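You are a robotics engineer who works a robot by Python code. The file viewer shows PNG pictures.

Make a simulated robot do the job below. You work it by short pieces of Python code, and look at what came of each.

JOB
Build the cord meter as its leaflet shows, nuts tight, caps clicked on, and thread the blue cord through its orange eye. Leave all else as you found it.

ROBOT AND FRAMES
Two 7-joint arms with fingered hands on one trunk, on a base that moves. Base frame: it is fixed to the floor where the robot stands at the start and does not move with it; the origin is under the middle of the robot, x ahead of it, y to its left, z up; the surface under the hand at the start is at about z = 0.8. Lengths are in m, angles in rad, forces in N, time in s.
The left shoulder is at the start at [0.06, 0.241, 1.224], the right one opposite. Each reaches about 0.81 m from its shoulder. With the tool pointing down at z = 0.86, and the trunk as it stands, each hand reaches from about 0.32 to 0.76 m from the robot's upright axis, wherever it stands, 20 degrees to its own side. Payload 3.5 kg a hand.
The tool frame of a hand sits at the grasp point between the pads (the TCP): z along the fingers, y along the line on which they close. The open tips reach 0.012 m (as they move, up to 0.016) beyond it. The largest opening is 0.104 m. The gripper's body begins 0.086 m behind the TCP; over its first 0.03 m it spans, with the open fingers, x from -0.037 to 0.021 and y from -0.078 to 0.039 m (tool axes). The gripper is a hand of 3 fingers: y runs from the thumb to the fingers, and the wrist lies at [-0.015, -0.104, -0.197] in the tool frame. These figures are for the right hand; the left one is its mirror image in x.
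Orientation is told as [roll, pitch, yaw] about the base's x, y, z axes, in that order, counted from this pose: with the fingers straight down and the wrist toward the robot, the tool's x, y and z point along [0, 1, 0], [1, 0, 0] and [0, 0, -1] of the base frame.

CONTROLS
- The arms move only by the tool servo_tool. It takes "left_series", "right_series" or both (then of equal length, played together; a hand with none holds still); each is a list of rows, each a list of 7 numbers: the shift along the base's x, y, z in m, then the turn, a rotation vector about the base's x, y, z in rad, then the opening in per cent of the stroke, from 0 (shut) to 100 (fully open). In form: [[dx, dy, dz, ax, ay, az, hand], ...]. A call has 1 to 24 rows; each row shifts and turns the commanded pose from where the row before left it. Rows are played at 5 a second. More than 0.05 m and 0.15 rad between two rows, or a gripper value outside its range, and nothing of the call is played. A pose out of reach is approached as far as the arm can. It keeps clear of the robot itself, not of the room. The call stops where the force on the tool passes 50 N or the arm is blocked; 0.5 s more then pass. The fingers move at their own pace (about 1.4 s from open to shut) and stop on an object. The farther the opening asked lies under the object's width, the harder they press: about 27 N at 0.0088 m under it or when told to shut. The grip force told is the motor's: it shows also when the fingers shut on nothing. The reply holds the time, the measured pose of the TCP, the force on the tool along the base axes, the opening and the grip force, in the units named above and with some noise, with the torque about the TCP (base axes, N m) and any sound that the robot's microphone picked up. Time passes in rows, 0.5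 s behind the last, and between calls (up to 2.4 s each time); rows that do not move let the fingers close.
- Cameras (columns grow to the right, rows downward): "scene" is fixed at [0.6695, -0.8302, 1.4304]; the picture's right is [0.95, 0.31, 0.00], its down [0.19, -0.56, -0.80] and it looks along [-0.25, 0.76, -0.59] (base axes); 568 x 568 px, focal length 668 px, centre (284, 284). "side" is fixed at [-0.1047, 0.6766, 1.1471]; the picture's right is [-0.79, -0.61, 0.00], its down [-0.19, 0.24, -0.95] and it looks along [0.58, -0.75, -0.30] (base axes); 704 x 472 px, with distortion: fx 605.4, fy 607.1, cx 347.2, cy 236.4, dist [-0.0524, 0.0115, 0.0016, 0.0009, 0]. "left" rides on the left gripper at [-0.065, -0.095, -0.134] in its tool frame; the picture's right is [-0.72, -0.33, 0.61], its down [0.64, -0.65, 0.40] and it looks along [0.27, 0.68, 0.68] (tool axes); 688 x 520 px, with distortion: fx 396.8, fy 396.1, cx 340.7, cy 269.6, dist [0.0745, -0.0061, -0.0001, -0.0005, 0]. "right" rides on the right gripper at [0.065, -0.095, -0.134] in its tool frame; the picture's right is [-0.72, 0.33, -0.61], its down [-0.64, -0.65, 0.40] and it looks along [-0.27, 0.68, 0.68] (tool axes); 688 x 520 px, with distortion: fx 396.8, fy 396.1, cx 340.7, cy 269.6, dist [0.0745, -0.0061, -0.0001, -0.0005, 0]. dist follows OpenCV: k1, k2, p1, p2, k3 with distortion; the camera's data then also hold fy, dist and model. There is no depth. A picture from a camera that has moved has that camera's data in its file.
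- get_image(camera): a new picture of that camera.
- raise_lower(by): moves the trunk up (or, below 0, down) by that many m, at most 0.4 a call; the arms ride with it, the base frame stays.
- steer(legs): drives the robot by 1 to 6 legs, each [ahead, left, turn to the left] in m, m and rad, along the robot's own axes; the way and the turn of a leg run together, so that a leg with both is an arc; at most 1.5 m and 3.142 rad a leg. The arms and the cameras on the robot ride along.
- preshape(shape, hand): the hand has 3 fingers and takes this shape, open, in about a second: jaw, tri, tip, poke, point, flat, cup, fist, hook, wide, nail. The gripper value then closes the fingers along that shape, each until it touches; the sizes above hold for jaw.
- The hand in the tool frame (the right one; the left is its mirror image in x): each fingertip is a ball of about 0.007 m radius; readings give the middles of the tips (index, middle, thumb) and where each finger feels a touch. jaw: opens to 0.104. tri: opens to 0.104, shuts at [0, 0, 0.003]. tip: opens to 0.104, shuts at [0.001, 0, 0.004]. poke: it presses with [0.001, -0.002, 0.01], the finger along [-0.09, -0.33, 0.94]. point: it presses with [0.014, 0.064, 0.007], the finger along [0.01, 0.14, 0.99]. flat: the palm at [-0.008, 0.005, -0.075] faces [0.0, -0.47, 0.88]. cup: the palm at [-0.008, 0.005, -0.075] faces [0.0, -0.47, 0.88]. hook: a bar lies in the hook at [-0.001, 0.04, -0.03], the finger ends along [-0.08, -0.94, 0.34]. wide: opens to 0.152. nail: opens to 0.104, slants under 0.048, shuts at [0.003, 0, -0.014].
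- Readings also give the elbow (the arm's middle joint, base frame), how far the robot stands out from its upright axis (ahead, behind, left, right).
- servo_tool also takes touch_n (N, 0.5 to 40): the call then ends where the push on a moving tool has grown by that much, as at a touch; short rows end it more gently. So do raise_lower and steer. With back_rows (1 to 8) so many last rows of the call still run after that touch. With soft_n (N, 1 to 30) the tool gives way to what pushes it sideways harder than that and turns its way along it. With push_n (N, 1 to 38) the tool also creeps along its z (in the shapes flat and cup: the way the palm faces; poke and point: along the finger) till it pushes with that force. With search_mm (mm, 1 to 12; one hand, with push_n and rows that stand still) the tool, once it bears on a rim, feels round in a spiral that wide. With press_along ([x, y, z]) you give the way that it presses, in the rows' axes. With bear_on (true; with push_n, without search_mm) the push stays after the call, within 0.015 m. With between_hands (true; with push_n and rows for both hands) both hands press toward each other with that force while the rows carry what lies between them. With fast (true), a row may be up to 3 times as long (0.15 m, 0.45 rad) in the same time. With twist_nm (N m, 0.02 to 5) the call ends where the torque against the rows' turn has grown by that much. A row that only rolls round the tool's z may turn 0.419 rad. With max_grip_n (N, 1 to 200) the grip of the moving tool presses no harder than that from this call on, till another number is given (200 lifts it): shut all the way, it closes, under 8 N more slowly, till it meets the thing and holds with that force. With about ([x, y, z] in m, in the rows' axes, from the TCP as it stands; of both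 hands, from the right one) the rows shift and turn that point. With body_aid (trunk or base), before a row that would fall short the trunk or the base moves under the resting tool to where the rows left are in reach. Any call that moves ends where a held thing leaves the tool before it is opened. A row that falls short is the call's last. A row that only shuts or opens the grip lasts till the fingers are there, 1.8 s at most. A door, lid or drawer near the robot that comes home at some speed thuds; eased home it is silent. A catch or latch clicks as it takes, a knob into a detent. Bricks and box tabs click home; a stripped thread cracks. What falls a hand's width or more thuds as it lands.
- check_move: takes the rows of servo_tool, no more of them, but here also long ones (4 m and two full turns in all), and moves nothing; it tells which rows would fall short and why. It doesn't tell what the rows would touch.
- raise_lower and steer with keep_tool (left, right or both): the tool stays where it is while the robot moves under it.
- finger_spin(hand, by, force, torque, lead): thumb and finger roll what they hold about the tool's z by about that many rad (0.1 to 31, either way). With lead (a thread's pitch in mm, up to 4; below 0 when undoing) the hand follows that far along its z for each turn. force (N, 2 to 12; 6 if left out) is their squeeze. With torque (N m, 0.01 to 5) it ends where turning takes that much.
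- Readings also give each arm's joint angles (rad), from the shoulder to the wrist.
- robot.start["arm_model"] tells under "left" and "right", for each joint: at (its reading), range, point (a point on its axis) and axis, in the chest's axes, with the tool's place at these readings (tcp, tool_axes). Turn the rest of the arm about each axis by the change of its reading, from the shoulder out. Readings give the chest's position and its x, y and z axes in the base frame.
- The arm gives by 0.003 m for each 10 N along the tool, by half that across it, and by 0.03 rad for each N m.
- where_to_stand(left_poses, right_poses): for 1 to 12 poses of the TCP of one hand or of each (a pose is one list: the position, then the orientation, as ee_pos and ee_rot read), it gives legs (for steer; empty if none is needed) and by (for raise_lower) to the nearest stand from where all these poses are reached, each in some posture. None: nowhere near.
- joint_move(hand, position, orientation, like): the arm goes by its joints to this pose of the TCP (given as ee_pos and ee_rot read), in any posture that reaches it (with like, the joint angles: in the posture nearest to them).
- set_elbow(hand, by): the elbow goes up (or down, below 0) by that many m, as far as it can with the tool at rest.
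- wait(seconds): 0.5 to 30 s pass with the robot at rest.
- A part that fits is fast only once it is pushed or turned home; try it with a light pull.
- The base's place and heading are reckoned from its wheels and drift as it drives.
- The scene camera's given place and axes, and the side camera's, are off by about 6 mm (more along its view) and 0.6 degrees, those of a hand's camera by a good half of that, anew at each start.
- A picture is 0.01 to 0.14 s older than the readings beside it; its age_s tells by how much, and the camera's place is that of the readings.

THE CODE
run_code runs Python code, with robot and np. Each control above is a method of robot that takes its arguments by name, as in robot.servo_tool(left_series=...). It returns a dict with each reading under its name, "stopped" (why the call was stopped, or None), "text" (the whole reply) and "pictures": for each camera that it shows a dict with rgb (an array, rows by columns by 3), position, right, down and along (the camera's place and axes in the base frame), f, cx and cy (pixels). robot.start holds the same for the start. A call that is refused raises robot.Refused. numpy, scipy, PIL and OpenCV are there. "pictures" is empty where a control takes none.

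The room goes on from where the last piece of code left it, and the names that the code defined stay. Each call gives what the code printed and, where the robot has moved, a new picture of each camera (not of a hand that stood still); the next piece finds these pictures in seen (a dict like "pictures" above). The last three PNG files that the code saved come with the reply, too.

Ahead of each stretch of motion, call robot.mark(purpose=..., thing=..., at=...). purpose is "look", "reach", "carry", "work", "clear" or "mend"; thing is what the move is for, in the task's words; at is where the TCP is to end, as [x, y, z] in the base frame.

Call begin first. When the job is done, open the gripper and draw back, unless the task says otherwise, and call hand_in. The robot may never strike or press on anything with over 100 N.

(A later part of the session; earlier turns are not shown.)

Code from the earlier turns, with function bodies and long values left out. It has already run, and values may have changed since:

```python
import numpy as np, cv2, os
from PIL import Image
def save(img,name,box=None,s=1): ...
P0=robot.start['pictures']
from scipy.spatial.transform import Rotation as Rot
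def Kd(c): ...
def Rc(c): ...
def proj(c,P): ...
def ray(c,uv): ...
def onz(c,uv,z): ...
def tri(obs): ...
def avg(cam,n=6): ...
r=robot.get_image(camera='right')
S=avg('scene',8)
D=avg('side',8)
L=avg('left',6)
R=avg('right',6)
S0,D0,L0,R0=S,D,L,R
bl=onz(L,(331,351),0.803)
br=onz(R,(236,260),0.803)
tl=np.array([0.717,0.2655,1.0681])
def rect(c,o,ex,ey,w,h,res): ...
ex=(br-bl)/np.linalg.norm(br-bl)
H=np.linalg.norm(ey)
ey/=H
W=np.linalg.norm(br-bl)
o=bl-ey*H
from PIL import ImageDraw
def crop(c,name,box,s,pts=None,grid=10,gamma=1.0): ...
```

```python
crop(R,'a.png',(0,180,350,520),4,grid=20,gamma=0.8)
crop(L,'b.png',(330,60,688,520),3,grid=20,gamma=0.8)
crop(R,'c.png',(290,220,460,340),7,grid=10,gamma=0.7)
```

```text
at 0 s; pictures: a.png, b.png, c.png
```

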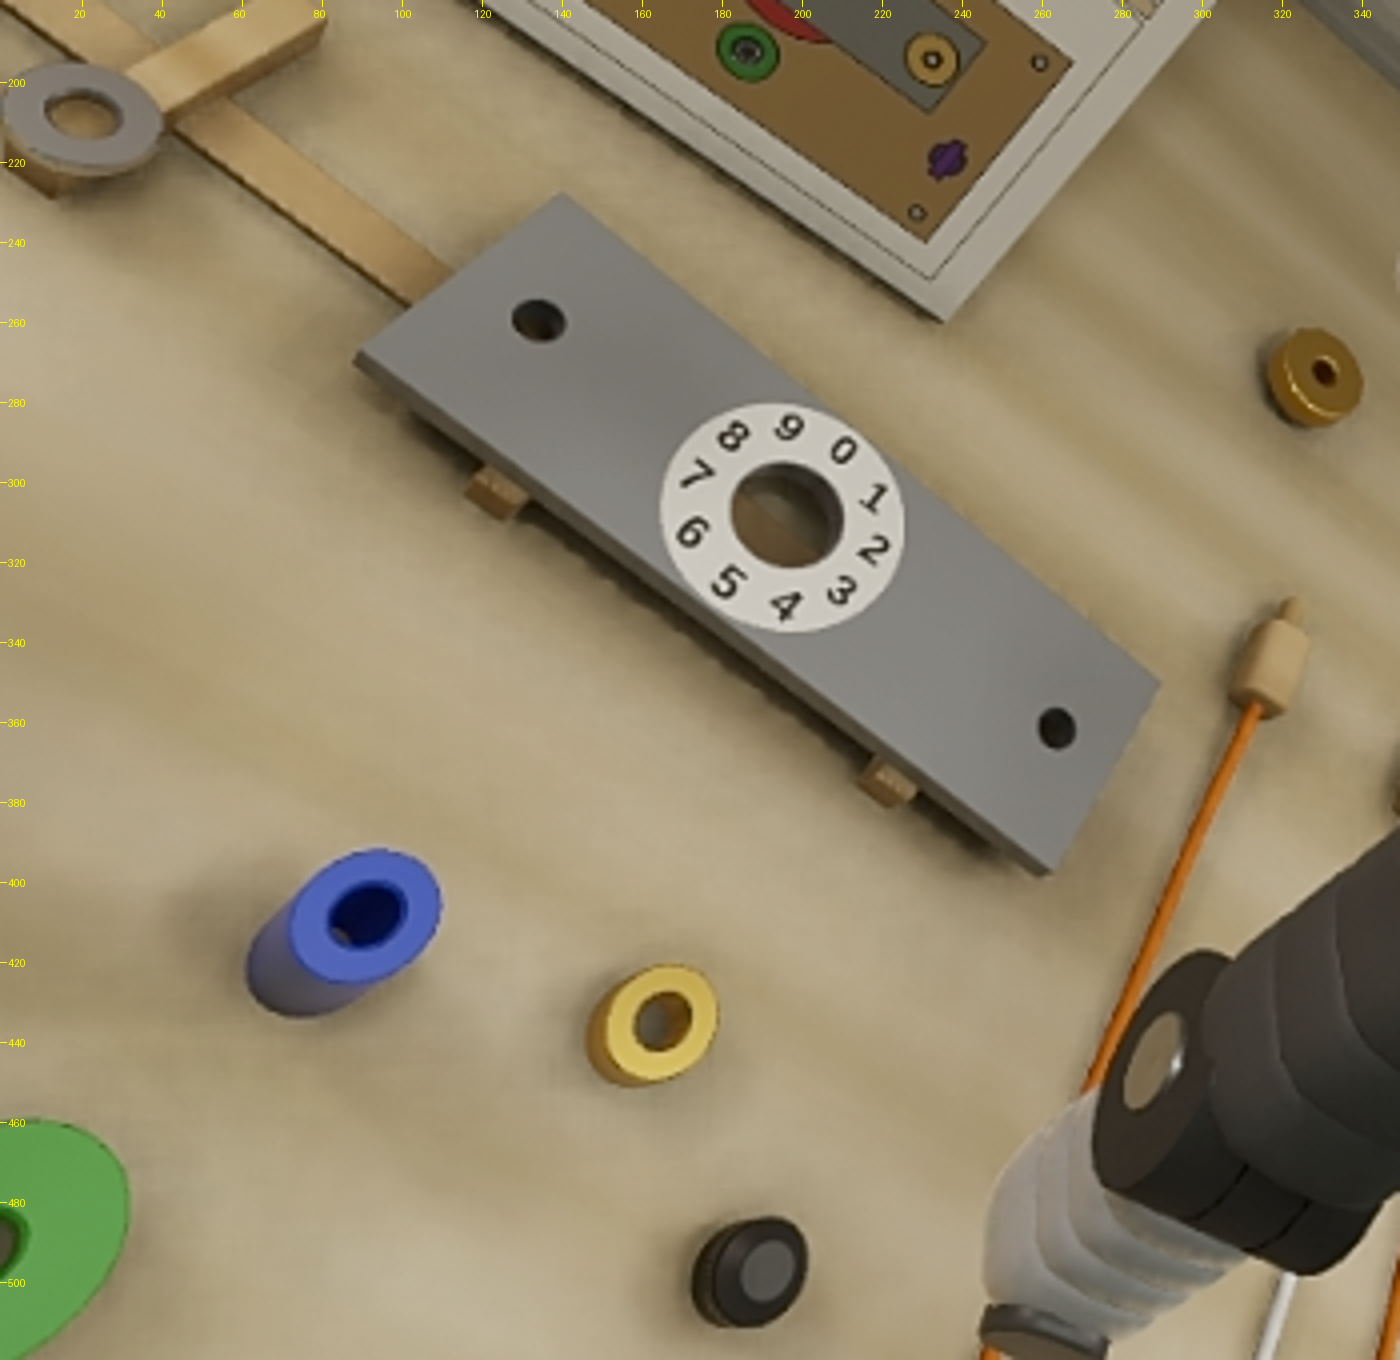

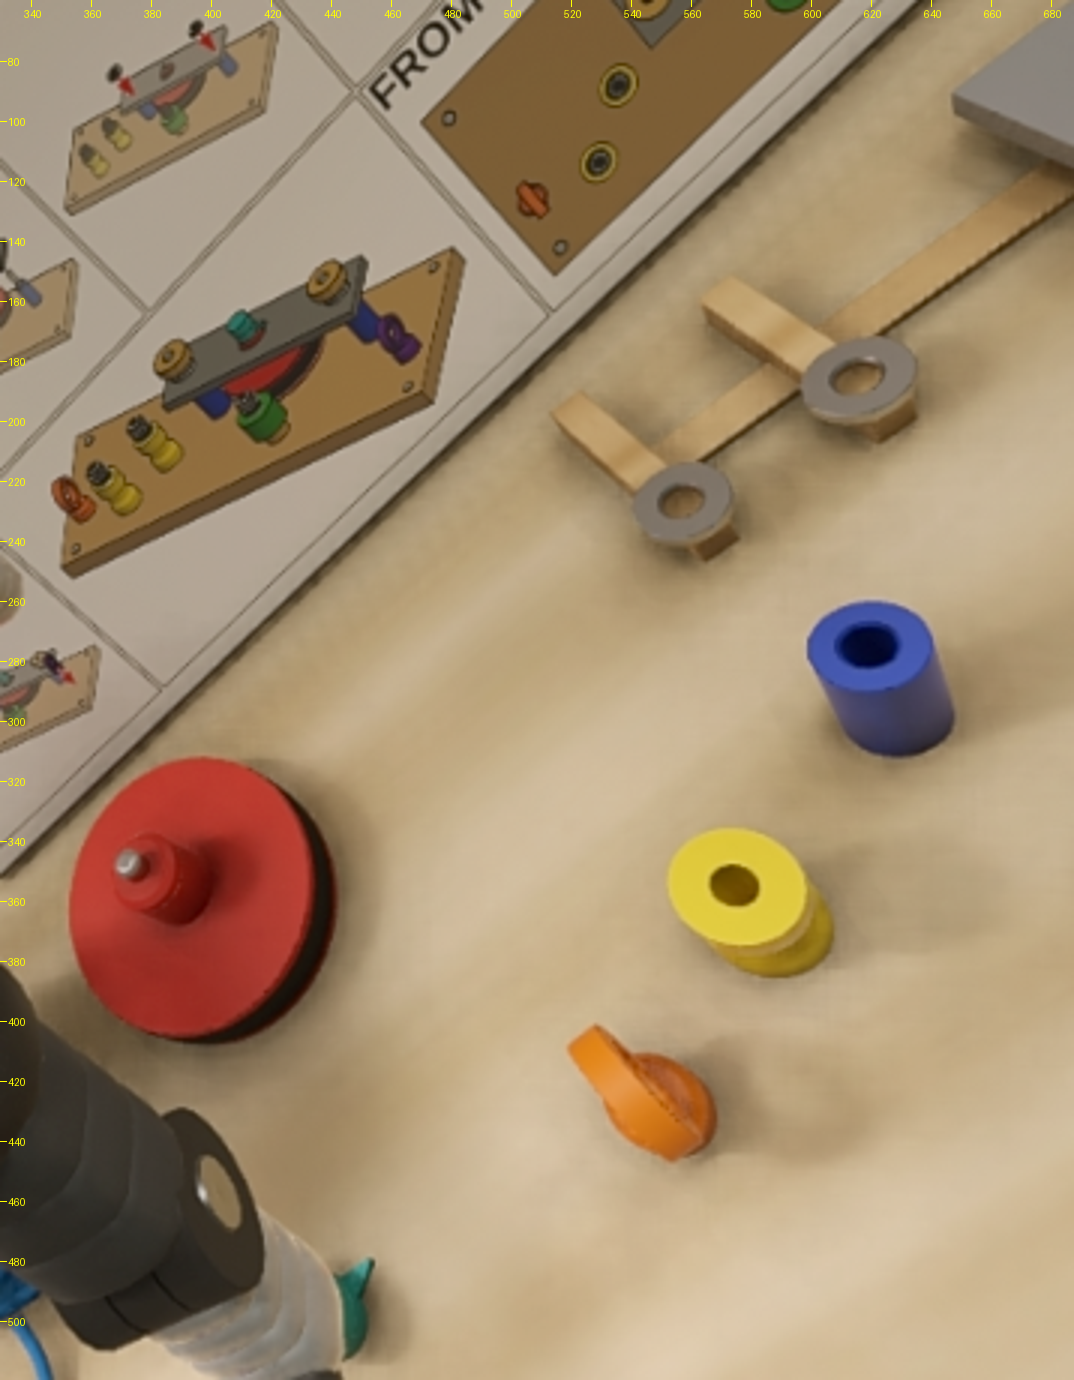

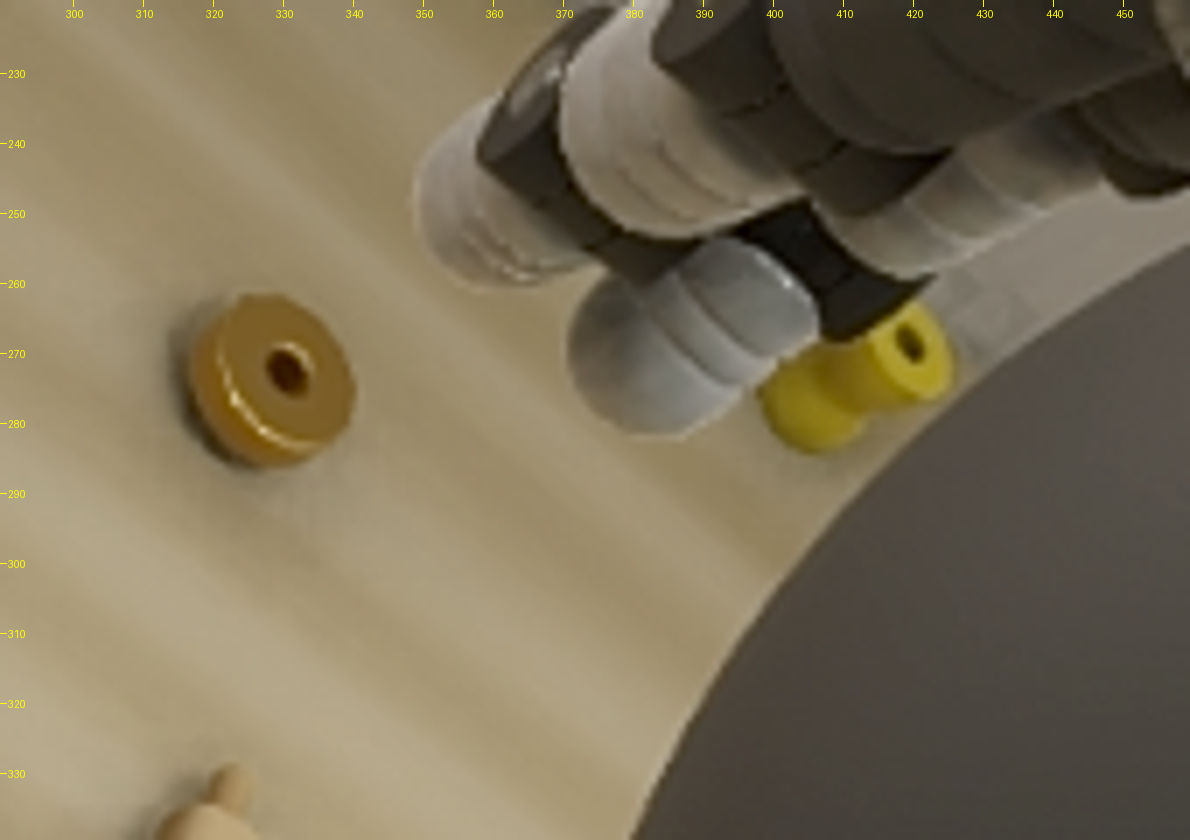

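```python
from scipy.optimize import least_squares
OBS=[]  # (camname, camdict(without rgb), point, uv, sigma)
def strip(c): return {k:v for k,v in c.items() if k!='rgb'}
def addobs(cam,c,box,s,d,sig=0.6):
    for k,(X,Y) in d.items():
        OBS.append((cam,strip(c),k,np.array([X/s-.5+box[0],Y/s-.5+box[1]]),sig))
addobs('scene',S0,(90,180),6,dict(Y1t=(572,243),Y1b=(581,355),Y2t=(622,318),Y2b=(631,433),PLt=(656,323),PLb=(676,532),Gt=(362,516),Gb=(379,638),Wt=(583,532),Wb=(596,668),PRt=(458,629),PRb=(487,850),SOt=(678,267),SOb=(679,285),SPt=(260,906),SPb=(262,928),
 scFL=(939,303),scNR=(106,919),scFR=(567,992),bFL=(990,290),bFR=(598,1045),bNR=(42,959),green=(897,861),blueR=(1084,860),brass=(1073,1109),white=(602,1175),capR=(910,1200),nutL=(1154,548),capM=(1024,704),capL=(1054,188),cordend=(600,177)))
addobs('scene',S0,(230,180),5,dict(phL=(615,734),phR=(472,1063),phC=(555,873),pNL=(543,682),pFL=(719,722),pNR=(356,1086),pFR=(556,1135),wash1=(655,499),wash2=(617,580),wheel=(757,165),blueL=(462,398),nutR=(1034,1266),lTL=(1019,459),lBL=(902,580),lBR=(861,899)))
addobs('side',D0,(170,170),4,dict(yel2=(610,57),nutR=(627,157),phL=(645,272),pFL=(576,277),wash1=(479,368),wash2=(557,339),blueL=(599,345),yel1=(556,416),wheel=(151,418),teal=(321,607),capL=(643,686),scFL=(823,594),scNL=(1172,690),SOt=(1064,628),SOb=(1064,650),Y1b=(1166,606),Y2b=(1130,545),cordend=(1122,866),bFL=(772,609),bNL=(1190,730),lTL=(317,171),lBL=(378,303),lTR=(529,103),lBR=(577,220)))
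addobs('right',R0,(0,180),4,dict(phL=(538,320),phR=(1056,728),phC=(787,515),pNL=(358,349),pFL=(562,192),pFR=(1161,683),pNR=(1053,871),wash2=(83,114),blueR=(367,915),brass=(663,1021),capR=(766,1270),nutR=(1324,372)))
addobs('right',R0,(290,220),7,dict(yel2=(909,343)))
addobs('right',R0,(0,0),3,dict(lTL=(364,237),lBL=(257,411),lTR=(804,586),lBR=(696,722)))
addobs('left',L0,(330,60),3,dict(wash1=(681,500),wash2=(857,377),blueL=(867,645),yel1=(734,885),wheel=(127,862),pFL=(952,96),lTL=(421,122),lBL=(555,275)))
CAL={k:np.zeros(6) for k in ('scene','side','left','right')}
def corr(cam,c,cal=None):
    p=(CAL if cal is None else cal)[cam]; c2=dict(c); R_=Rc(c)
    U,_,Vt=np.linalg.svd(R_); R_=U@Vt
    c2['position']=np.array(c['position'])+p[:3]@R_
    R2=Rot.from_rotvec(p[3:]).as_matrix()@R_
    c2['right'],c2['down'],c2['along']=R2
    return c2
PT={}
def BA(extra=None,verbose=True):
    global CAL
    names=sorted({o[2] for o in OBS if sum(1 for q in OBS if q[2]==o[2])>1})
    x0=[CAL[k] for k in CAL]
    for n in names:
        x0.append(PT[n] if n in PT else tri([(corr(o[0],o[1]),o[3]) for o in OBS if o[2]==n])[0])
    x0=np.concatenate(x0); ob=[o for o in OBS if o[2] in names]
    def unpack(x):
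        return {k:x[6*i:6*i+6] for i,k in enumerate(CAL)},{n:x[24+3*i:27+3*i] for i,n in enumerate(names)}
    groups={}
    for o in ob: groups.setdefault((o[0],tuple(np.round(o[1]['position'],5))),[]).append(o)
    ob=[o for g in groups.values() for o in g]
    def f(x):
        cal,pt=unpack(x); r=[]
        for g in groups.values():
            uv=proj(corr(g[0][0],g[0][1],cal),[pt[o[2]] for o in g])
            r.append(((uv-np.array([o[3] for o in g]))/np.array([o[4] for o in g])[:,None]).ravel())
        for k in cal:
            sg=np.array([.004,.004,.007,.007,.007,.007])*(1 if k in('scene','side') else .55)
            r.append(cal[k]/sg)
        if extra: r.append(np.array(extra(cal,pt)))
        return np.concatenate(r)
    s=least_squares(f,x0,loss='soft_l1',x_scale=0.001)
    cal,pt=unpack(s.x); CAL={k:v.copy() for k,v in cal.items()}; PT.update({k:v.copy() for k,v in pt.items()})
    rr=s.fun[:2*len(ob)].reshape(-1,2)
    if verbose:
        for k in CAL: print(k,CAL[k])
        print('rms',np.sqrt((rr**2).mean()),[(o[0],o[2],np.round(r*o[4],1)) for o,r in zip(ob,rr) if np.abs(r).max()>2.2])
    return s
s=BA()
for k,v in PT.items(): print(k,v)
```

```text
scene [ 0.0002 -0.0047 -0.0089 -0.0066 -0.0031 -0.0026]
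side [ 0.0004 -0.0003  0.0024  0.0015  0.0003 -0.0009]
left [-0.0017 -0.0011  0.0001 -0.0006  0.0014  0.001 ]
right [-0.0025  0.0034  0.0031  0.0012  0.0013  0.0013]
rms 0.3366379087434049 []
SOb [0.2146 0.0932 0.8187]
SOt [0.2153 0.0925 0.8254]
Y1b [0.204  0.0482 0.819 ]
Y2b [0.2349 0.0147 0.8193]
bFL [0.3025 0.1214 0.8171]
blueL [0.4537 0.0255 0.8437]
blueR [ 0.4269 -0.1509  0.8426]
brass [ 0.4424 -0.2044  0.8153]
capL [0.3013 0.1855 0.8171]
capR [ 0.4182 -0.245   0.8171]
cordend [0.1534 0.1678 0.8042]
lBL [ 0.6006 -0.0026  0.8238]
lBR [ 0.6143 -0.1475  0.8237]
lTL [0.6297 0.0003 0.8756]
lTR [ 0.6416 -0.144   0.8771]
nutR [ 0.6762 -0.2583  0.8189]
pFL [ 0.5621 -0.0844  0.8229]
pFR [ 0.5567 -0.2569  0.8233]
pNL [ 0.5088 -0.0827  0.8233]
pNR [ 0.504  -0.2555  0.8225]
phC [ 0.5328 -0.1628  0.8238]
phL [ 0.5346 -0.1002  0.8246]
phR [ 0.5305 -0.2394  0.8237]
scFL [0.2928 0.1069 0.8195]
wash1 [0.519  0.0217 0.82  ]
wash2 [ 0.5174 -0.0229  0.8198]
wheel [0.5155 0.1873 0.8503]
yel1 [0.4318 0.0748 0.8363]
yel2 [ 0.776  -0.3644  0.8397]
at 0 s; pictures: none, as the robot has not moved
```

```python
def ob(cam,name):
    return [o for o in OBS if o[0]==cam and o[2]==name][0]
Sc=corr('scene',S0);Dc=corr('side',D0);Lc=corr('left',L0);Rcam=corr('right',R0)
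def height_at(c,uv,xy):
    v=ray(c,uv);o=c['position']; t=((np.array(xy[:2])-o[:2])@v[:2])/(v[:2]@v[:2]); return o+t*v
ZB=0.8185;ZT=0.803
for n in ('Y1','Y2','PL','G','W','PR','SO','SP'):
    b=onz(Sc,ob('scene',n+'b')[3],ZB); t=height_at(Sc,ob('scene',n+'t')[3],b); print(n,b,t)
for n in ('bFL','bFR','bNR','scNR','scFR'): print(n,onz(Sc,ob('scene',n)[3],ZB))
print('bNL',onz(Dc,ob('side','bNL')[3],ZB))
def sa(X,Y): return np.array([X/6+89.5,Y/6+179.5])
def sb(X,Y): return np.array([X/5+229.5,Y/5+179.5])
def dc(X,Y): return np.array([X/4+169.5,Y/4+169.5])
def cyl(c,top,botfront,wpx):
    pf=onz(c,botfront,ZT); d=np.linalg.norm(pf-c['position'])*(ray(c,botfront)@c['along']); dia=wpx*d/c['f']
    v=ray(c,botfront)[:2]; v/=np.linalg.norm(v); xy=pf[:2]+v*dia/2
    t=height_at(c,top,xy); return np.round(t,4),round(dia,4),round(t[2]-ZT,4)
print('green',cyl(Sc,sa(897,861),sa(900,962),130/6))
print('white',cyl(Sc,sa(602,1175),sa(606,1256),134/6))
print('brass',cyl(Sc,sa(1073,1109),sa(1074,1174),84/6))
print('blueR',cyl(Sc,sa(1084,860),sa(1086,1011),81/6))
print('capR',cyl(Sc,sa(910,1200),sa(912,1269),74/6))
print('capM',cyl(Sc,sa(1024,704),sa(1025,763),64/6))
print('nutL',onz(Sc,sa(1154,548),0.818), 'dia',92/5*0.95/668)
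print('teal',cyl(Dc,dc(321,607),dc(321,663),57/4))
print('capL',cyl(Dc,dc(643,686),dc(643,744),56/4))
print('purple',cyl(Dc,dc(497,712),dc(500,859),71/4))
print('orange',cyl(Dc,dc(517,448),dc(520,563),57/4))
print('yel1',cyl(Dc,dc(556,416),dc(557,510),66/4))
print('wheel',cyl(Sc,sb(757,165),sb(748,333),228/5))
print('spool',cyl(Sc,(386,148),(381,215),47))
def pose(p,yaw=0): return [p[0],p[1],p[2],0,0,yaw]
board=[[0.204,0.048,0.83],[0.215,0.093,0.83],[0.27,-0.02,0.88],[0.21,-0.09,0.83],[0.27,-0.16,0.88],[0.22,-0.2,0.83]]
print(robot.where_to_stand(right_poses=[pose(p) for p in board]))
print(robot.where_to_stand(right_poses=[pose(p) for p in board+[[0.676,-0.258,0.81]]]))
print(robot.where_to_stand(right_poses=[pose(p) for p in board+[[0.676,-0.258,0.81],[0.776,-0.364,0.82]]]))
print(robot.where_to_stand(left_poses=[pose(p) for p in board+[[0.516,0.187,0.83]]],right_poses=[pose(p) for p in board+[[0.676,-0.258,0.81],[0.776,-0.364,0.82]]]))
```

```text
Y1 [0.2035 0.0489 0.8185] [0.2041 0.0492 0.856 ]
Y2 [0.2342 0.0157 0.8185] [0.2347 0.0159 0.8564]
PL [ 0.2661 -0.0253  0.8185] [ 0.2657 -0.0255  0.8852]
G [ 0.2118 -0.0942  0.8185] [ 0.2119 -0.0942  0.8573]
W [ 0.2714 -0.0886  0.8185] [ 0.2717 -0.0885  0.8614]
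PR [ 0.2773 -0.1649  0.8185] [ 0.2772 -0.165   0.8854]
SO [0.2147 0.0936 0.8185] [0.2148 0.0936 0.8247]
SP [ 0.2393 -0.2082  0.8185] [ 0.2396 -0.208   0.8252]
bFL [0.3037 0.1196 0.8185]
bFR [ 0.3328 -0.2212  0.8185]
bNR [ 0.1953 -0.2344  0.8185]
scNR [ 0.2022 -0.2168  0.8185]
scFR [ 0.3182 -0.2066  0.8185]
bNL [0.1618 0.1145 0.8185]
green (array([ 0.3756, -0.1413,  0.8216]), np.float64(0.0314), np.float64(0.0186))
white (array([ 0.349 , -0.2553,  0.8135]), np.float64(0.0297), np.float64(0.0105))
brass (array([ 0.4421, -0.2031,  0.8141]), np.float64(0.0191), np.float64(0.0111))
blueR (array([ 0.4266, -0.1497,  0.8416]), np.float64(0.0193), np.float64(0.0386))
capR (array([ 0.4182, -0.2439,  0.8161]), np.float64(0.0164), np.float64(0.0131))
capM (array([ 0.3808, -0.0654,  0.8158]), np.float64(0.0165), np.float64(0.0128))
nutL [0.3917 0.0085 0.818 ] dia 0.026167664670658678
teal (array([0.4132, 0.2076, 0.8178]), np.float64(0.0176), np.float64(0.0148))
capL (array([0.3011, 0.186 , 0.8174]), np.float64(0.0162), np.float64(0.0144))
purple (array([0.2927, 0.2568, 0.8415]), np.float64(0.0188), np.float64(0.0385))
orange (array([0.4147, 0.1142, 0.8409]), np.float64(0.0193), np.float64(0.0379))
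yel1 (array([0.4355, 0.0708, 0.8342]), np.float64(0.0235), np.float64(0.0312))
wheel (array([0.5148, 0.1927, 0.8476]), np.float64(0.0799), np.float64(0.0446))
spool (array([0.4956, 0.3043, 0.9188]), np.float64(0.0885), np.float64(0.1158))
{'stopped': None, 'text': 'legs: [[-0.075, 0.0, 0.0]]\nby: 0.1', 'legs': [[-0.075, 0.0, 0.0]], 'by': 0.1, 'pictures': {}}
{'stopped': None, 'text': 'legs: [[-0.075, -0.075, 0.0], [0.0, 0.0, 1.047]]\nby: 0.1', 'legs': [[-0.075, -0.075, 0.0], [0.0, 0.0, 1.047]], 'by': 0.1, 'pictures': {}}
{'stopped': None, 'text': 'legs: [[-0.075, -0.45, 0.0], [0.0, 0.0, 1.047]]\nby: -0.2', 'legs': [[-0.075, -0.45, 0.0], [0.0, 0.0, 1.047]], 'by': -0.2, 'pictures': {}}
{'stopped': None, 'text': 'legs: None\nby: None', 'legs': None, 'by': None, 'pictures': {}}
at 0 s; pictures: scene, side
```

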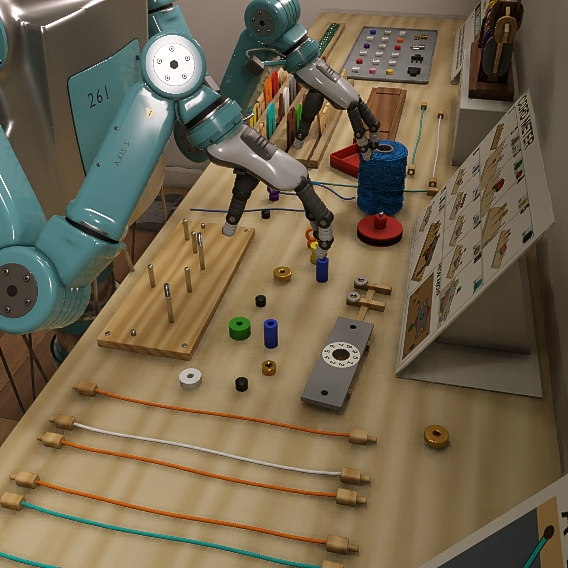

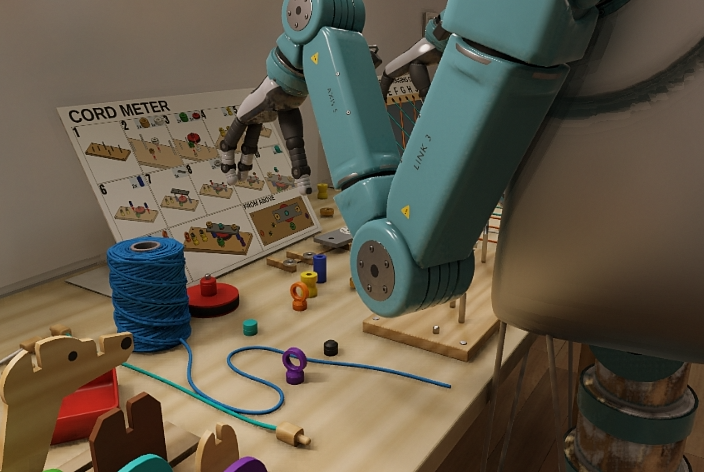

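```python
def wts(**k):
    r=robot.where_to_stand(**k); return r['legs'],r['by']
for back in (0,0.05,0.1,0.15):
    print('back',back)
    for nm,p in (('nutR',[0.676,-0.258,0.81]),('yel2',[0.776,-0.364,0.825]),('plate',[0.533,-0.17,0.82])):
        out=[]
        for pit in (0,-0.3,-0.6):
            out.append(wts(right_poses=[[p[0]+back,p[1],p[2],0,pit,0]]))
        print('  ',nm,out)
    for yaw in (0,0.5,1.0,1.57):
        print('   board R yaw',yaw,wts(right_poses=[[p[0]+back,p[1],p[2],0,0,yaw] for p in board]))
r=robot.check_move(right_series=[[0.776-0.4532,-0.364+0.2,0.825-1.0196,0,0,0,50]]); print(r['text'])
r=robot.check_move(right_series=[[0.676-0.4532,-0.258+0.2,0.81-1.0196,0,0,0,50]]); print(r['text'])
```

```text
back 0
   nutR [([], -0.2), ([], -0.1), ([], -0.1)]
   yel2 [([[0.0, -0.15, 0.0], [0.0, 0.0, 0.524]], -0.1), ([], -0.3), ([], -0.3)]
   plate [([], 0.0), ([], 0.0), ([], 0.0)]
   board R yaw 0 ([[-0.075, 0.0, 0.0]], 0.1)
   board R yaw 0.5 ([[-0.075, 0.0, 0.0]], 0.1)
   board R yaw 1.0 ([], 0.1)
   board R yaw 1.57 ([], 0.1)
back 0.05
   nutR [([], -0.3), ([], -0.2), ([], -0.2)]
   yel2 [([[0.075, -0.3, 0.0], [0.0, 0.0, 1.047]], 0.0), ([], -0.3), ([], -0.3)]
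   plate [([], 0.0), ([], 0.0), ([], 0.0)]
   board R yaw 0 ([], 0.1)
   board R yaw 0.5 ([], 0.1)
   board R yaw 1.0 ([], 0.1)
   board R yaw 1.57 ([], 0.0)
back 0.1
   nutR [([], -0.3), ([], -0.3), ([], -0.2)]
   yel2 [([[0.075, -0.3, 0.0], [0.0, 0.0, 1.047]], 0.0), ([[0.075, -0.3, 0.0], [0.0, 0.0, 1.047]], 0.0), ([], -0.3)]
   plate [([], -0.1), ([], -0.1), ([], -0.1)]
   board R yaw 0 ([], 0.1)
   board R yaw 0.5 ([], 0.0)
   board R yaw 1.0 ([], 0.0)
   board R yaw 1.57 ([], 0.0)
back 0.15
   nutR [([[0.075, -0.3, 0.0], [0.0, 0.0, 1.047]], 0.0), ([], -0.3), ([], -0.3)]
   yel2 [([[0.075, -0.3, 0.0], [0.0, 0.0, 1.047]], 0.0), ([[0.075, -0.45, 0.0], [0.0, 0.0, 1.571]], -0.1), ([[0.075, -0.45, 0.0], [0.0, 0.0, 1.571]], -0.1)]
   plate [([], -0.2), ([], -0.1), ([], -0.1)]
   board R yaw 0 ([[0.0, 0.075, 0.0]], 0.0)
   board R yaw 0.5 ([], 0.0)
   board R yaw 1.0 ([], 0.0)
   board R yaw 1.57 ([], 0.0)
right hand would fall short: row 1 (row 1: the arm is stretched; short by 0.081 m and 0.0 rad; the last pose is in reach with the trunk moved by -0.25 m; with body_aid the robot looks for a place from which the rows are in reach)
right fingertips at the last pose, as now bent (base frame): [[0.835, -0.359, 0.821], [0.836, -0.376, 0.82], [0.718, -0.365, 0.822]]
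every row is in reach
right fingertips at the last pose, as now bent (base frame): [[0.735, -0.253, 0.806], [0.736, -0.27, 0.805], [0.618, -0.259, 0.807]]
at 0 s; pictures: scene, side
```

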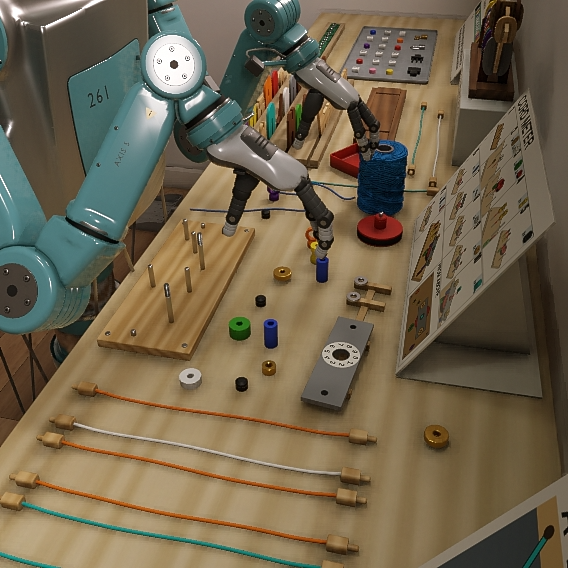

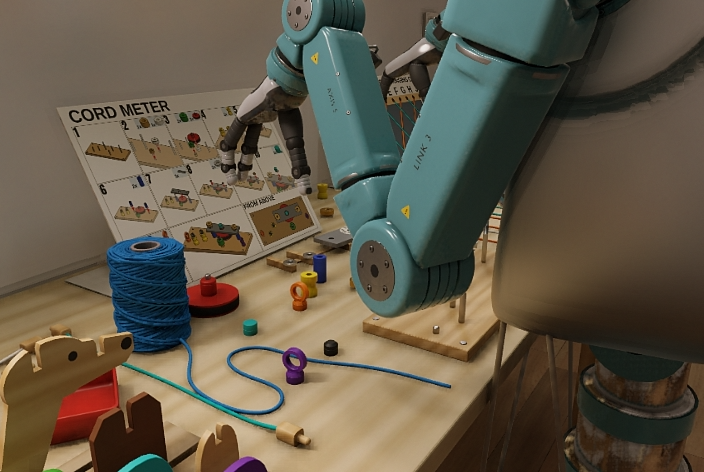

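```python
import time
def to_stand(p,st):
    # pose (x,y,z,r,p,yaw) in world -> as seen if robot stood at st=(x,y,heading,dz)
    c,s=np.cos(-st[2]),np.sin(-st[2]); dx,dy=p[0]-st[0],p[1]-st[1]
    return [c*dx-s*dy,s*dx+c*dy,p[2]-st[3],p[3],p[4],p[5]-st[2]]
def okp(hand,poses,st):
    l,b=wts(**{hand+'_poses':[to_stand(p,st) for p in poses]}); return l==[] and b==0
T=dict(brass=(0.442,-0.204,0.812),white=(0.349,-0.255,0.812),green=(0.376,-0.141,0.815),wheel=(0.515,0.19,0.835),yel1=(0.433,0.073,0.83),capL=(0.301,0.186,0.812),plate=(0.533,-0.17,0.82),wash1=(0.519,0.022,0.82),teal=(0.413,0.208,0.812),purple=(0.293,0.257,0.83),cord=(0.185,0.175,0.808),nutR=(0.676,-0.258,0.812),
 Y1=(0.204,0.049,0.85),G=(0.212,-0.094,0.85),W=(0.272,-0.089,0.88),PL=(0.266,-0.025,0.89),PR=(0.277,-0.165,0.89),SO=(0.215,0.094,0.84),SP=(0.24,-0.208,0.84))
t0=time.time()
yaws=(-0.5,0,0.5,1.0,1.57)
for st in ((-0.10,0,0,0.05),(-0.14,-0.03,0,0.0)):
    print(st)
    for k,p in T.items():
        print('  %-7s R'%k,''.join('#' if okp('right',[[*p,0,0,y]],st) else '.' for y in yaws),' L',''.join('#' if okp('left',[[*p,0,0,-y]],st) else '.' for y in yaws))
        if time.time()-t0>100: break
print(time.time()-t0)
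```

```text
(-0.1, 0, 0, 0.05)
  brass   R ##...  L .....
  white   R ####.  L .....
  green   R ####.  L .....
  wheel   R .....  L .....
  yel1    R .....  L .#...
  capL    R .....  L #####
  plate   R .....  L .....
  wash1   R .....  L .....
  teal    R .....  L ###..
  purple  R .....  L #####
  cord    R ...#.  L #####
  nutR    R .....  L .....
  Y1      R ..###  L .####
  G       R #####  L .####
  W       R #####  L .####
  PL      R #####  L .####
  PR      R #####  L ..##.
  SO      R ..###  L #####
  SP      R #####  L .....
(-0.14, -0.03, 0, 0.0)
  brass   R .....  L .....
  white   R ####.  L .....
  green   R ####.  L .....
  wheel   R .....  L .....
  yel1    R .....  L .#...
  capL    R .....  L #####
  plate   R .....  L .....
  wash1   R .....  L .....
  teal    R .....  L ###..
  purple  R .....  L #####
  cord    R .....  L #####
  nutR    R .....  L .....
  Y1      R ..###  L #####
  G       R #####  L .####
  W       R #####  L .####
  PL      R .####  L .####
  PR      R #####  L .###.
  SO      R ..###  L #####
  SP      R #####  L ..##.
72.98140001296997
at 0 s; pictures: scene, side
```

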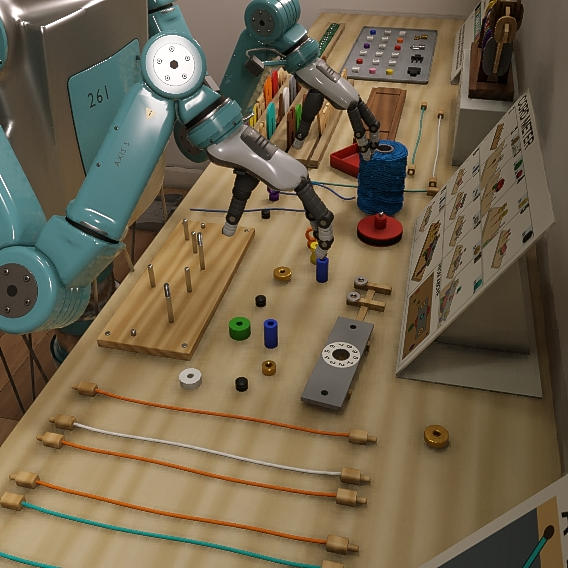

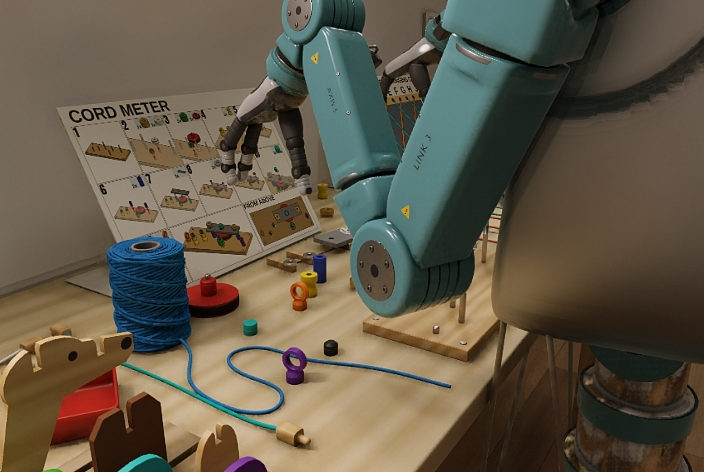

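```python
AM=robot.start['arm_model']
R_DOWN=np.array([[0,1,0],[1,0,0],[0,0,-1.]]).T
def Rtool(rpy): return Rot.from_euler('xyz',rpy).as_matrix()@R_DOWN
def fk(hand,q):
    m=AM[hand]; Rm=np.eye(3); t=np.zeros(3); pts=[];axs=[]
    for i in range(7):
        p=np.array(m['point'][i]);a=np.array(m['axis'][i]);a/=np.linalg.norm(a)
        pts.append(Rm@p+t); axs.append(Rm@a)
        Ri=Rot.from_rotvec(a*(q[i]-m['at'][i])).as_matrix()
        t=t+Rm@(p-Ri@p); Rm=Rm@Ri
    return Rm@np.array(m['tcp'])+t,Rm@np.array(m['tool_axes']).T,np.array(pts),np.array(axs)
CH_A=np.array(robot.start['chest axes']).T; CH_P=np.array(robot.start['chest position'])
def ik(hand,p,rpy,st,q0=None):
    ps=to_stand([*p,*rpy],st); P=CH_A.T@(np.array(ps[:3])-CH_P); Rt=CH_A.T@Rtool(ps[3:])
    rg=np.array(AM[hand]['range']); q=np.array(AM[hand]['at'] if q0 is None else q0); q=np.clip(q,rg[:,0]+.02,rg[:,1]-.02)
    def f(q):
        a,b,_,_=fk(hand,q); m=np.minimum(q-rg[:,0],rg[:,1]-q)
        return np.r_[(a-P)*100,Rot.from_matrix(b@Rt.T).as_rotvec()*20,0.1*np.maximum(0,0.5-m),0.01*q[1],0.01*q[2]]
    s=least_squares(f,q,bounds=(rg[:,0],rg[:,1]),max_nfev=60); q=s.x
    el=CH_A@fk(hand,q)[2][3]+CH_P
    return np.linalg.norm(s.fun[:6]),q,np.minimum(q-rg[:,0],rg[:,1]-q).min(),el
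for st in ((-0.13,-0.03,0,0),(-0.11,-0.03,0,0.04)):
    print(st)
    for hand,k,z,y in (('right','G',.9,.5),('right','G',.83,.5),('right','W',.93,.1),('right','PR',.93,0),('right','PR',.93,.6),('right','SP',.87,0),('right','Y1',.9,1),('left','Y1',.9,-.5),('left','W',.93,-.8),('left','PL',.93,-.7),('left','SP',.87,-1.0),('left','SP',.87,-1.45),('left','SO',.85,0),('left','cord',.81,-1.5),('right','plate',.82,0),('left','wheel',.83,0)):
        e,q,m,el=ik(hand,[*T[k][:2],z],[0,0,y],st); print('  ',hand,k,z,y,round(e,3),q.round(2),round(m,2),(el+[st[0],st[1],st[3]]).round(2))
```

```text
(-0.13, -0.03, 0, 0)
   right G 0.9 0.5 0.0 [ 0.42  0.45 -0.87  2.42  0.22 -1.65  0.59] 0.09 [ 0.03 -0.38  0.96]
   right G 0.83 0.5 0.0 [ 0.14  0.37 -0.75  2.26  0.07 -1.4   0.38] 0.25 [-0.04 -0.36  0.94]
   right W 0.93 0.1 0.0 [ 0.93  0.45 -1.21  2.26  0.35 -1.81  1.25] 0.19 [ 0.14 -0.38  1.04]
   right PR 0.93 0 0.002 [ 0.68  0.59 -0.9   2.36  0.3  -1.82  1.08] 0.16 [ 0.09 -0.42  1.01]
   right PR 0.93 0.6 0.0 [ 0.5   0.62 -0.57  2.31  0.64 -1.52  0.34] 0.2 [ 0.05 -0.43  1.  ]
   right SP 0.87 0 0.0 [ 0.26  0.68 -0.7   2.41  0.11 -1.6   0.94] 0.1 [-0.01 -0.45  0.98]
   right Y1 0.9 1 0.0 [ 0.62  0.13 -1.06  2.08  0.4  -1.53  0.29] 0.44 [ 0.09 -0.28  0.97]
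   left Y1 0.9 -0.5 0.001 [ 0.12  0.22 -0.58  2.46  0.1  -1.7   0.2 ] 0.05 [-0.04  0.26  0.93]
   left W 0.93 -0.8 0.0 [ 0.72  0.1  -0.93  1.99  0.41 -1.59  0.36] 0.42 [0.12 0.22 0.98]
   left PL 0.93 -0.7 0.001 [ 0.54  0.17 -0.75  2.17  0.34 -1.69  0.27] 0.32 [0.07 0.24 0.96]
   left SP 0.87 -1.0 0.001 [ 0.83 -0.1  -1.25  1.59  0.43 -1.28  0.4 ] 0.3 [0.13 0.15 1.01]
   left SP 0.87 -1.45 0.001 [ 0.9  -0.09 -1.2   1.47  0.82 -1.18 -0.17] 0.31 [0.15 0.16 1.02]
   left SO 0.85 0 0.0 [-0.05  0.19 -0.55  2.37 -0.27 -1.58  0.52] 0.14 [-0.09  0.25  0.92]
   left cord 0.81 -1.5 0.001 [ 0.01  0.62 -0.18  2.07  1.15 -1.46 -1.04] 0.45 [-0.07  0.38  0.97]
   right plate 0.82 0 0.0 [ 0.92  0.08 -0.58  0.92  0.19 -1.02  0.46] 0.48 [ 0.17 -0.28  1.03]
   left wheel 0.83 0 0.0 [ 0.76  0.09 -0.18  1.15  0.1  -1.13  0.13] 0.5 [0.13 0.23 1.  ]
(-0.11, -0.03, 0, 0.04)
   right G 0.9 0.5 0.001 [ 0.05  0.27 -0.68  2.39  0.02 -1.54  0.27] 0.13 [-0.05 -0.33  0.97]
   right G 0.83 0.5 0.0 [ 0.07  0.42 -0.81  2.2  -0.01 -1.26  0.44] 0.32 [-0.04 -0.37  0.98]
   right W 0.93 0.1 0.001 [ 0.29  0.15 -0.75  2.26 -0.17 -1.77  0.61] 0.24 [ 0.02 -0.29  0.97]
   right PR 0.93 0 0.001 [ 0.5   0.59 -0.89  2.36  0.14 -1.73  1.04] 0.16 [ 0.07 -0.42  1.03]
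   right PR 0.93 0.6 0.0 [ 0.25  0.49 -0.45  2.32  0.49 -1.5   0.16] 0.2 [ 0.01 -0.4   1.  ]
   right SP 0.87 0 0.0 [ 0.14  0.7  -0.75  2.36 -0.   -1.47  0.98] 0.15 [-0.02 -0.45  1.02]
   right Y1 0.9 1 0.0 [ 0.38  0.08 -0.99  2.06  0.24 -1.48  0.11] 0.45 [ 0.05 -0.27  0.98]
   left Y1 0.9 -0.5 0.0 [-0.13  0.1  -0.49  2.43 -0.02 -1.52 -0.01] 0.08 [-0.1   0.23  0.96]
   left W 0.93 -0.8 0.001 [ 0.53  0.07 -0.9   1.99  0.27 -1.54  0.26] 0.47 [0.09 0.21 0.99]
   left PL 0.93 -0.7 0.0 [ 0.35  0.13 -0.71  2.17  0.21 -1.61  0.15] 0.34 [0.04 0.23 0.97]
   left SP 0.87 -1.0 0.0 [ 0.68 -0.11 -1.23  1.57  0.31 -1.23  0.34] 0.3 [0.12 0.15 1.02]
   left SP 0.87 -1.45 0.001 [ 0.79 -0.09 -1.21  1.46  0.73 -1.13 -0.19] 0.31 [0.14 0.16 1.04]
   left SO 0.85 0 0.0 [-0.03  0.4  -0.72  2.31 -0.27 -1.48  0.8 ] 0.2 [-0.07  0.31  0.98]
   left cord 0.81 -1.5 0.0 [-0.01  0.77 -0.37  2.01  1.19 -1.18 -1.06] 0.5 [-0.05  0.41  1.04]
   right plate 0.82 0 0.0 [ 0.83  0.08 -0.57  0.93  0.14 -0.95  0.49] 0.48 [ 0.17 -0.28  1.05]
   left wheel 0.83 0 0.0 [ 0.67  0.09 -0.18  1.16  0.09 -1.05  0.14] 0.5 [0.13 0.23 1.02]
at 0 s; pictures: none, as the robot has not moved
```

```python
LAST=dict(robot.start)
def brief(r,hands=('left','right')):
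    s='t=%.1f stopped=%s'%(r['time'],r['stopped'])
    for h in hands:
        s+='\n %s pos %s rot %s F %s T %s w %.4f gf %.1f'%(h,np.array(r[h+'_ee_pos']),np.array(r[h+'_ee_rot']),r[h+'_force'],r[h+'_torque'],r[h+'_width'],r[h+'_grip_force'])
    print(s)
def upd(r):
    for k,v in r.items():
        if k!='pictures': LAST[k]=v
    return r
robot.mark(purpose='reach',thing='brass spacer (step back so that the board is in reach)',at=[0.318,-0.23,1.02])
r=upd(robot.steer(legs=[[-0.135,-0.03,0]])); print(r['text'])
```

```text
time: 1.8
left_ee_pos: [0.3013, 0.1145, 0.9785]
left_ee_rot: [-0.001, 0.0, 0.002]
left_force: [-0.2, 0.6, 0.1]
left_torque: [-0.03, 0.01, 0.03]
left_width: 0.1036
left_grip_force: 0.1
left_shape: jaw
left_fingertips: [[-0.0053, 0.0573, 0.003], [0.0111, 0.0594, 0.004], [-0.0003, -0.0595, 0.0022]]
left_joint angles: [0.431, -0.07, -0.297, 2.307, -0.173, -2.005, 0.188]
left_elbow: [0.0454, 0.1819, 0.9484]
right_ee_pos: [0.3203, -0.2282, 1.0189]
right_ee_rot: [0.0, -0.001, 0.002]
right_force: [0.6, 0.3, 0.2]
right_torque: [0.0, 0.01, -0.02]
right_width: 0.1036
right_grip_force: 0.0
right_shape: jaw
right_fingertips: [[0.0062, 0.058, 0.0035], [-0.0106, 0.059, 0.0039], [0.0003, -0.0595, 0.0018]]
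right_joint angles: [0.703, 0.473, -0.393, 2.297, 0.457, -2.007, 0.663]
right_elbow: [0.1019, -0.399, 1.0121]
trunk travel left (down, up): [-0.32, 0.434]
robot x, y, heading: [-0.1346, -0.0315, -0.002]
stands out: [0.531, 0.24, 0.297, 0.438]
chest position: [-0.094, -0.0292, 1.2263]
chest axes: [[0.9937, 0.0022, -0.1124], [-0.0022, 1.0, -0.0001], [0.1124, 0.0003, 0.9937]]
at 2 s; pictures: scene, right, left, side
```

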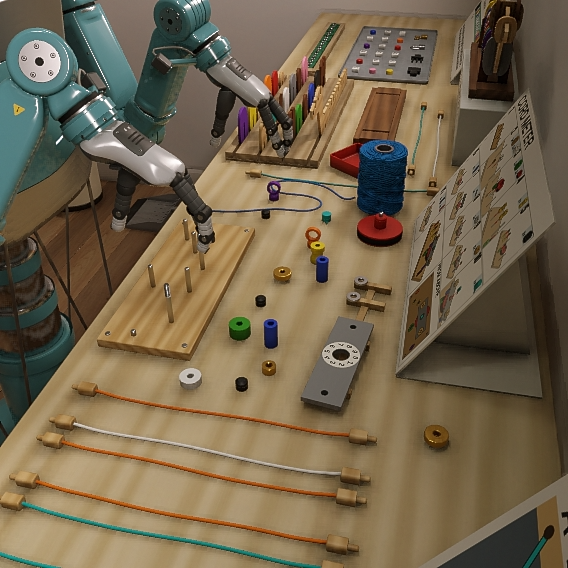

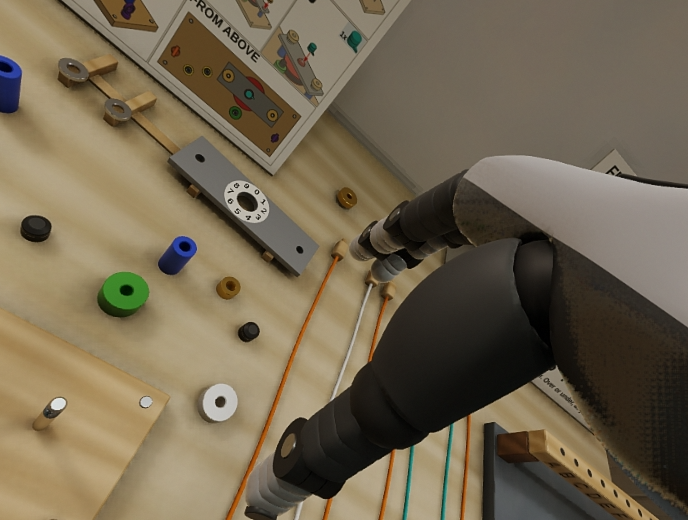

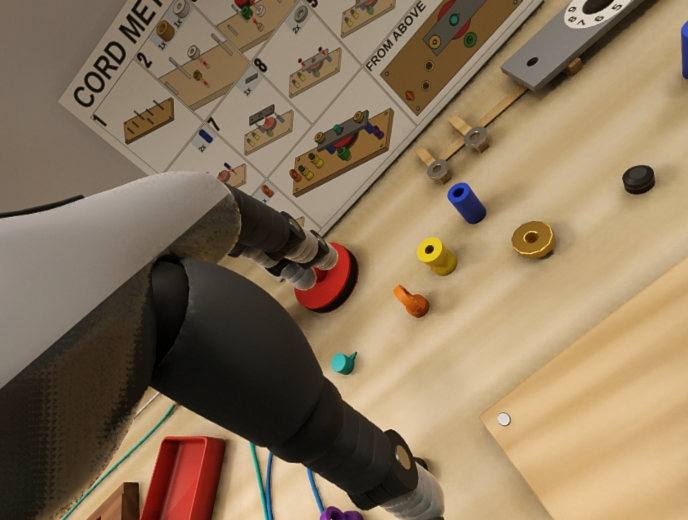

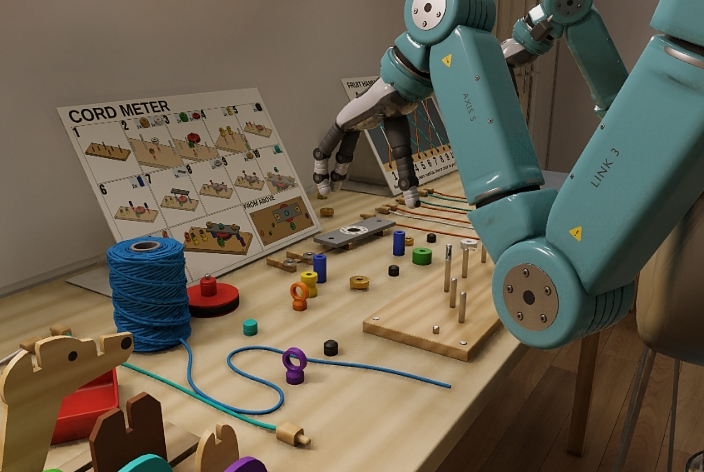

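```python
for cam in ('left','right'):
    ps=[];al=[]
    for i in range(8):
        c=robot.get_image(camera=cam)['pictures'][cam]; ps.append(c['position']); al.append(c['along'])
    print(cam,np.array(ps),np.std(al,0), seen[cam]['position'])
print(L0['position'],P0['left']['position'],R0['position'],P0['right']['position'])
S1=avg('scene',8);D1=avg('side',8);L1=avg('left',4);R1=avg('right',4)
crop(R1,'a.png',(0,40,370,450),3,grid=20,gamma=0.8)
crop(L1,'b.png',(320,0,688,440),3,grid=20,gamma=0.8)
crop(D1,'c.png',(280,195,510,370),6,grid=10,gamma=0.8)
```

```text
left [[0.2074 0.0486 1.1104]
 [0.2074 0.0486 1.1104]
 [0.2074 0.0486 1.1104]
 [0.2074 0.0486 1.1104]
 [0.2074 0.0486 1.1104]
 [0.2074 0.0486 1.1104]
 [0.2074 0.0486 1.1104]
 [0.2074 0.0486 1.1104]] [0. 0. 0.] [0.2074 0.0486 1.1104]
right [[ 0.2254 -0.1642  1.153 ]
 [ 0.2254 -0.1642  1.153 ]
 [ 0.2254 -0.1642  1.153 ]
 [ 0.2254 -0.1642  1.153 ]
 [ 0.2254 -0.1642  1.153 ]
 [ 0.2254 -0.1642  1.153 ]
 [ 0.2254 -0.1642  1.153 ]
 [ 0.2254 -0.1642  1.153 ]] [0. 0. 0.] [ 0.2254 -0.1642  1.153 ]
[0.3406 0.0763 1.1109] [0.3406 0.0763 1.1109] [ 0.3599 -0.1374  1.154 ] [ 0.3599 -0.1374  1.154 ]
at 2 s; pictures: a.png, b.png, c.png
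```

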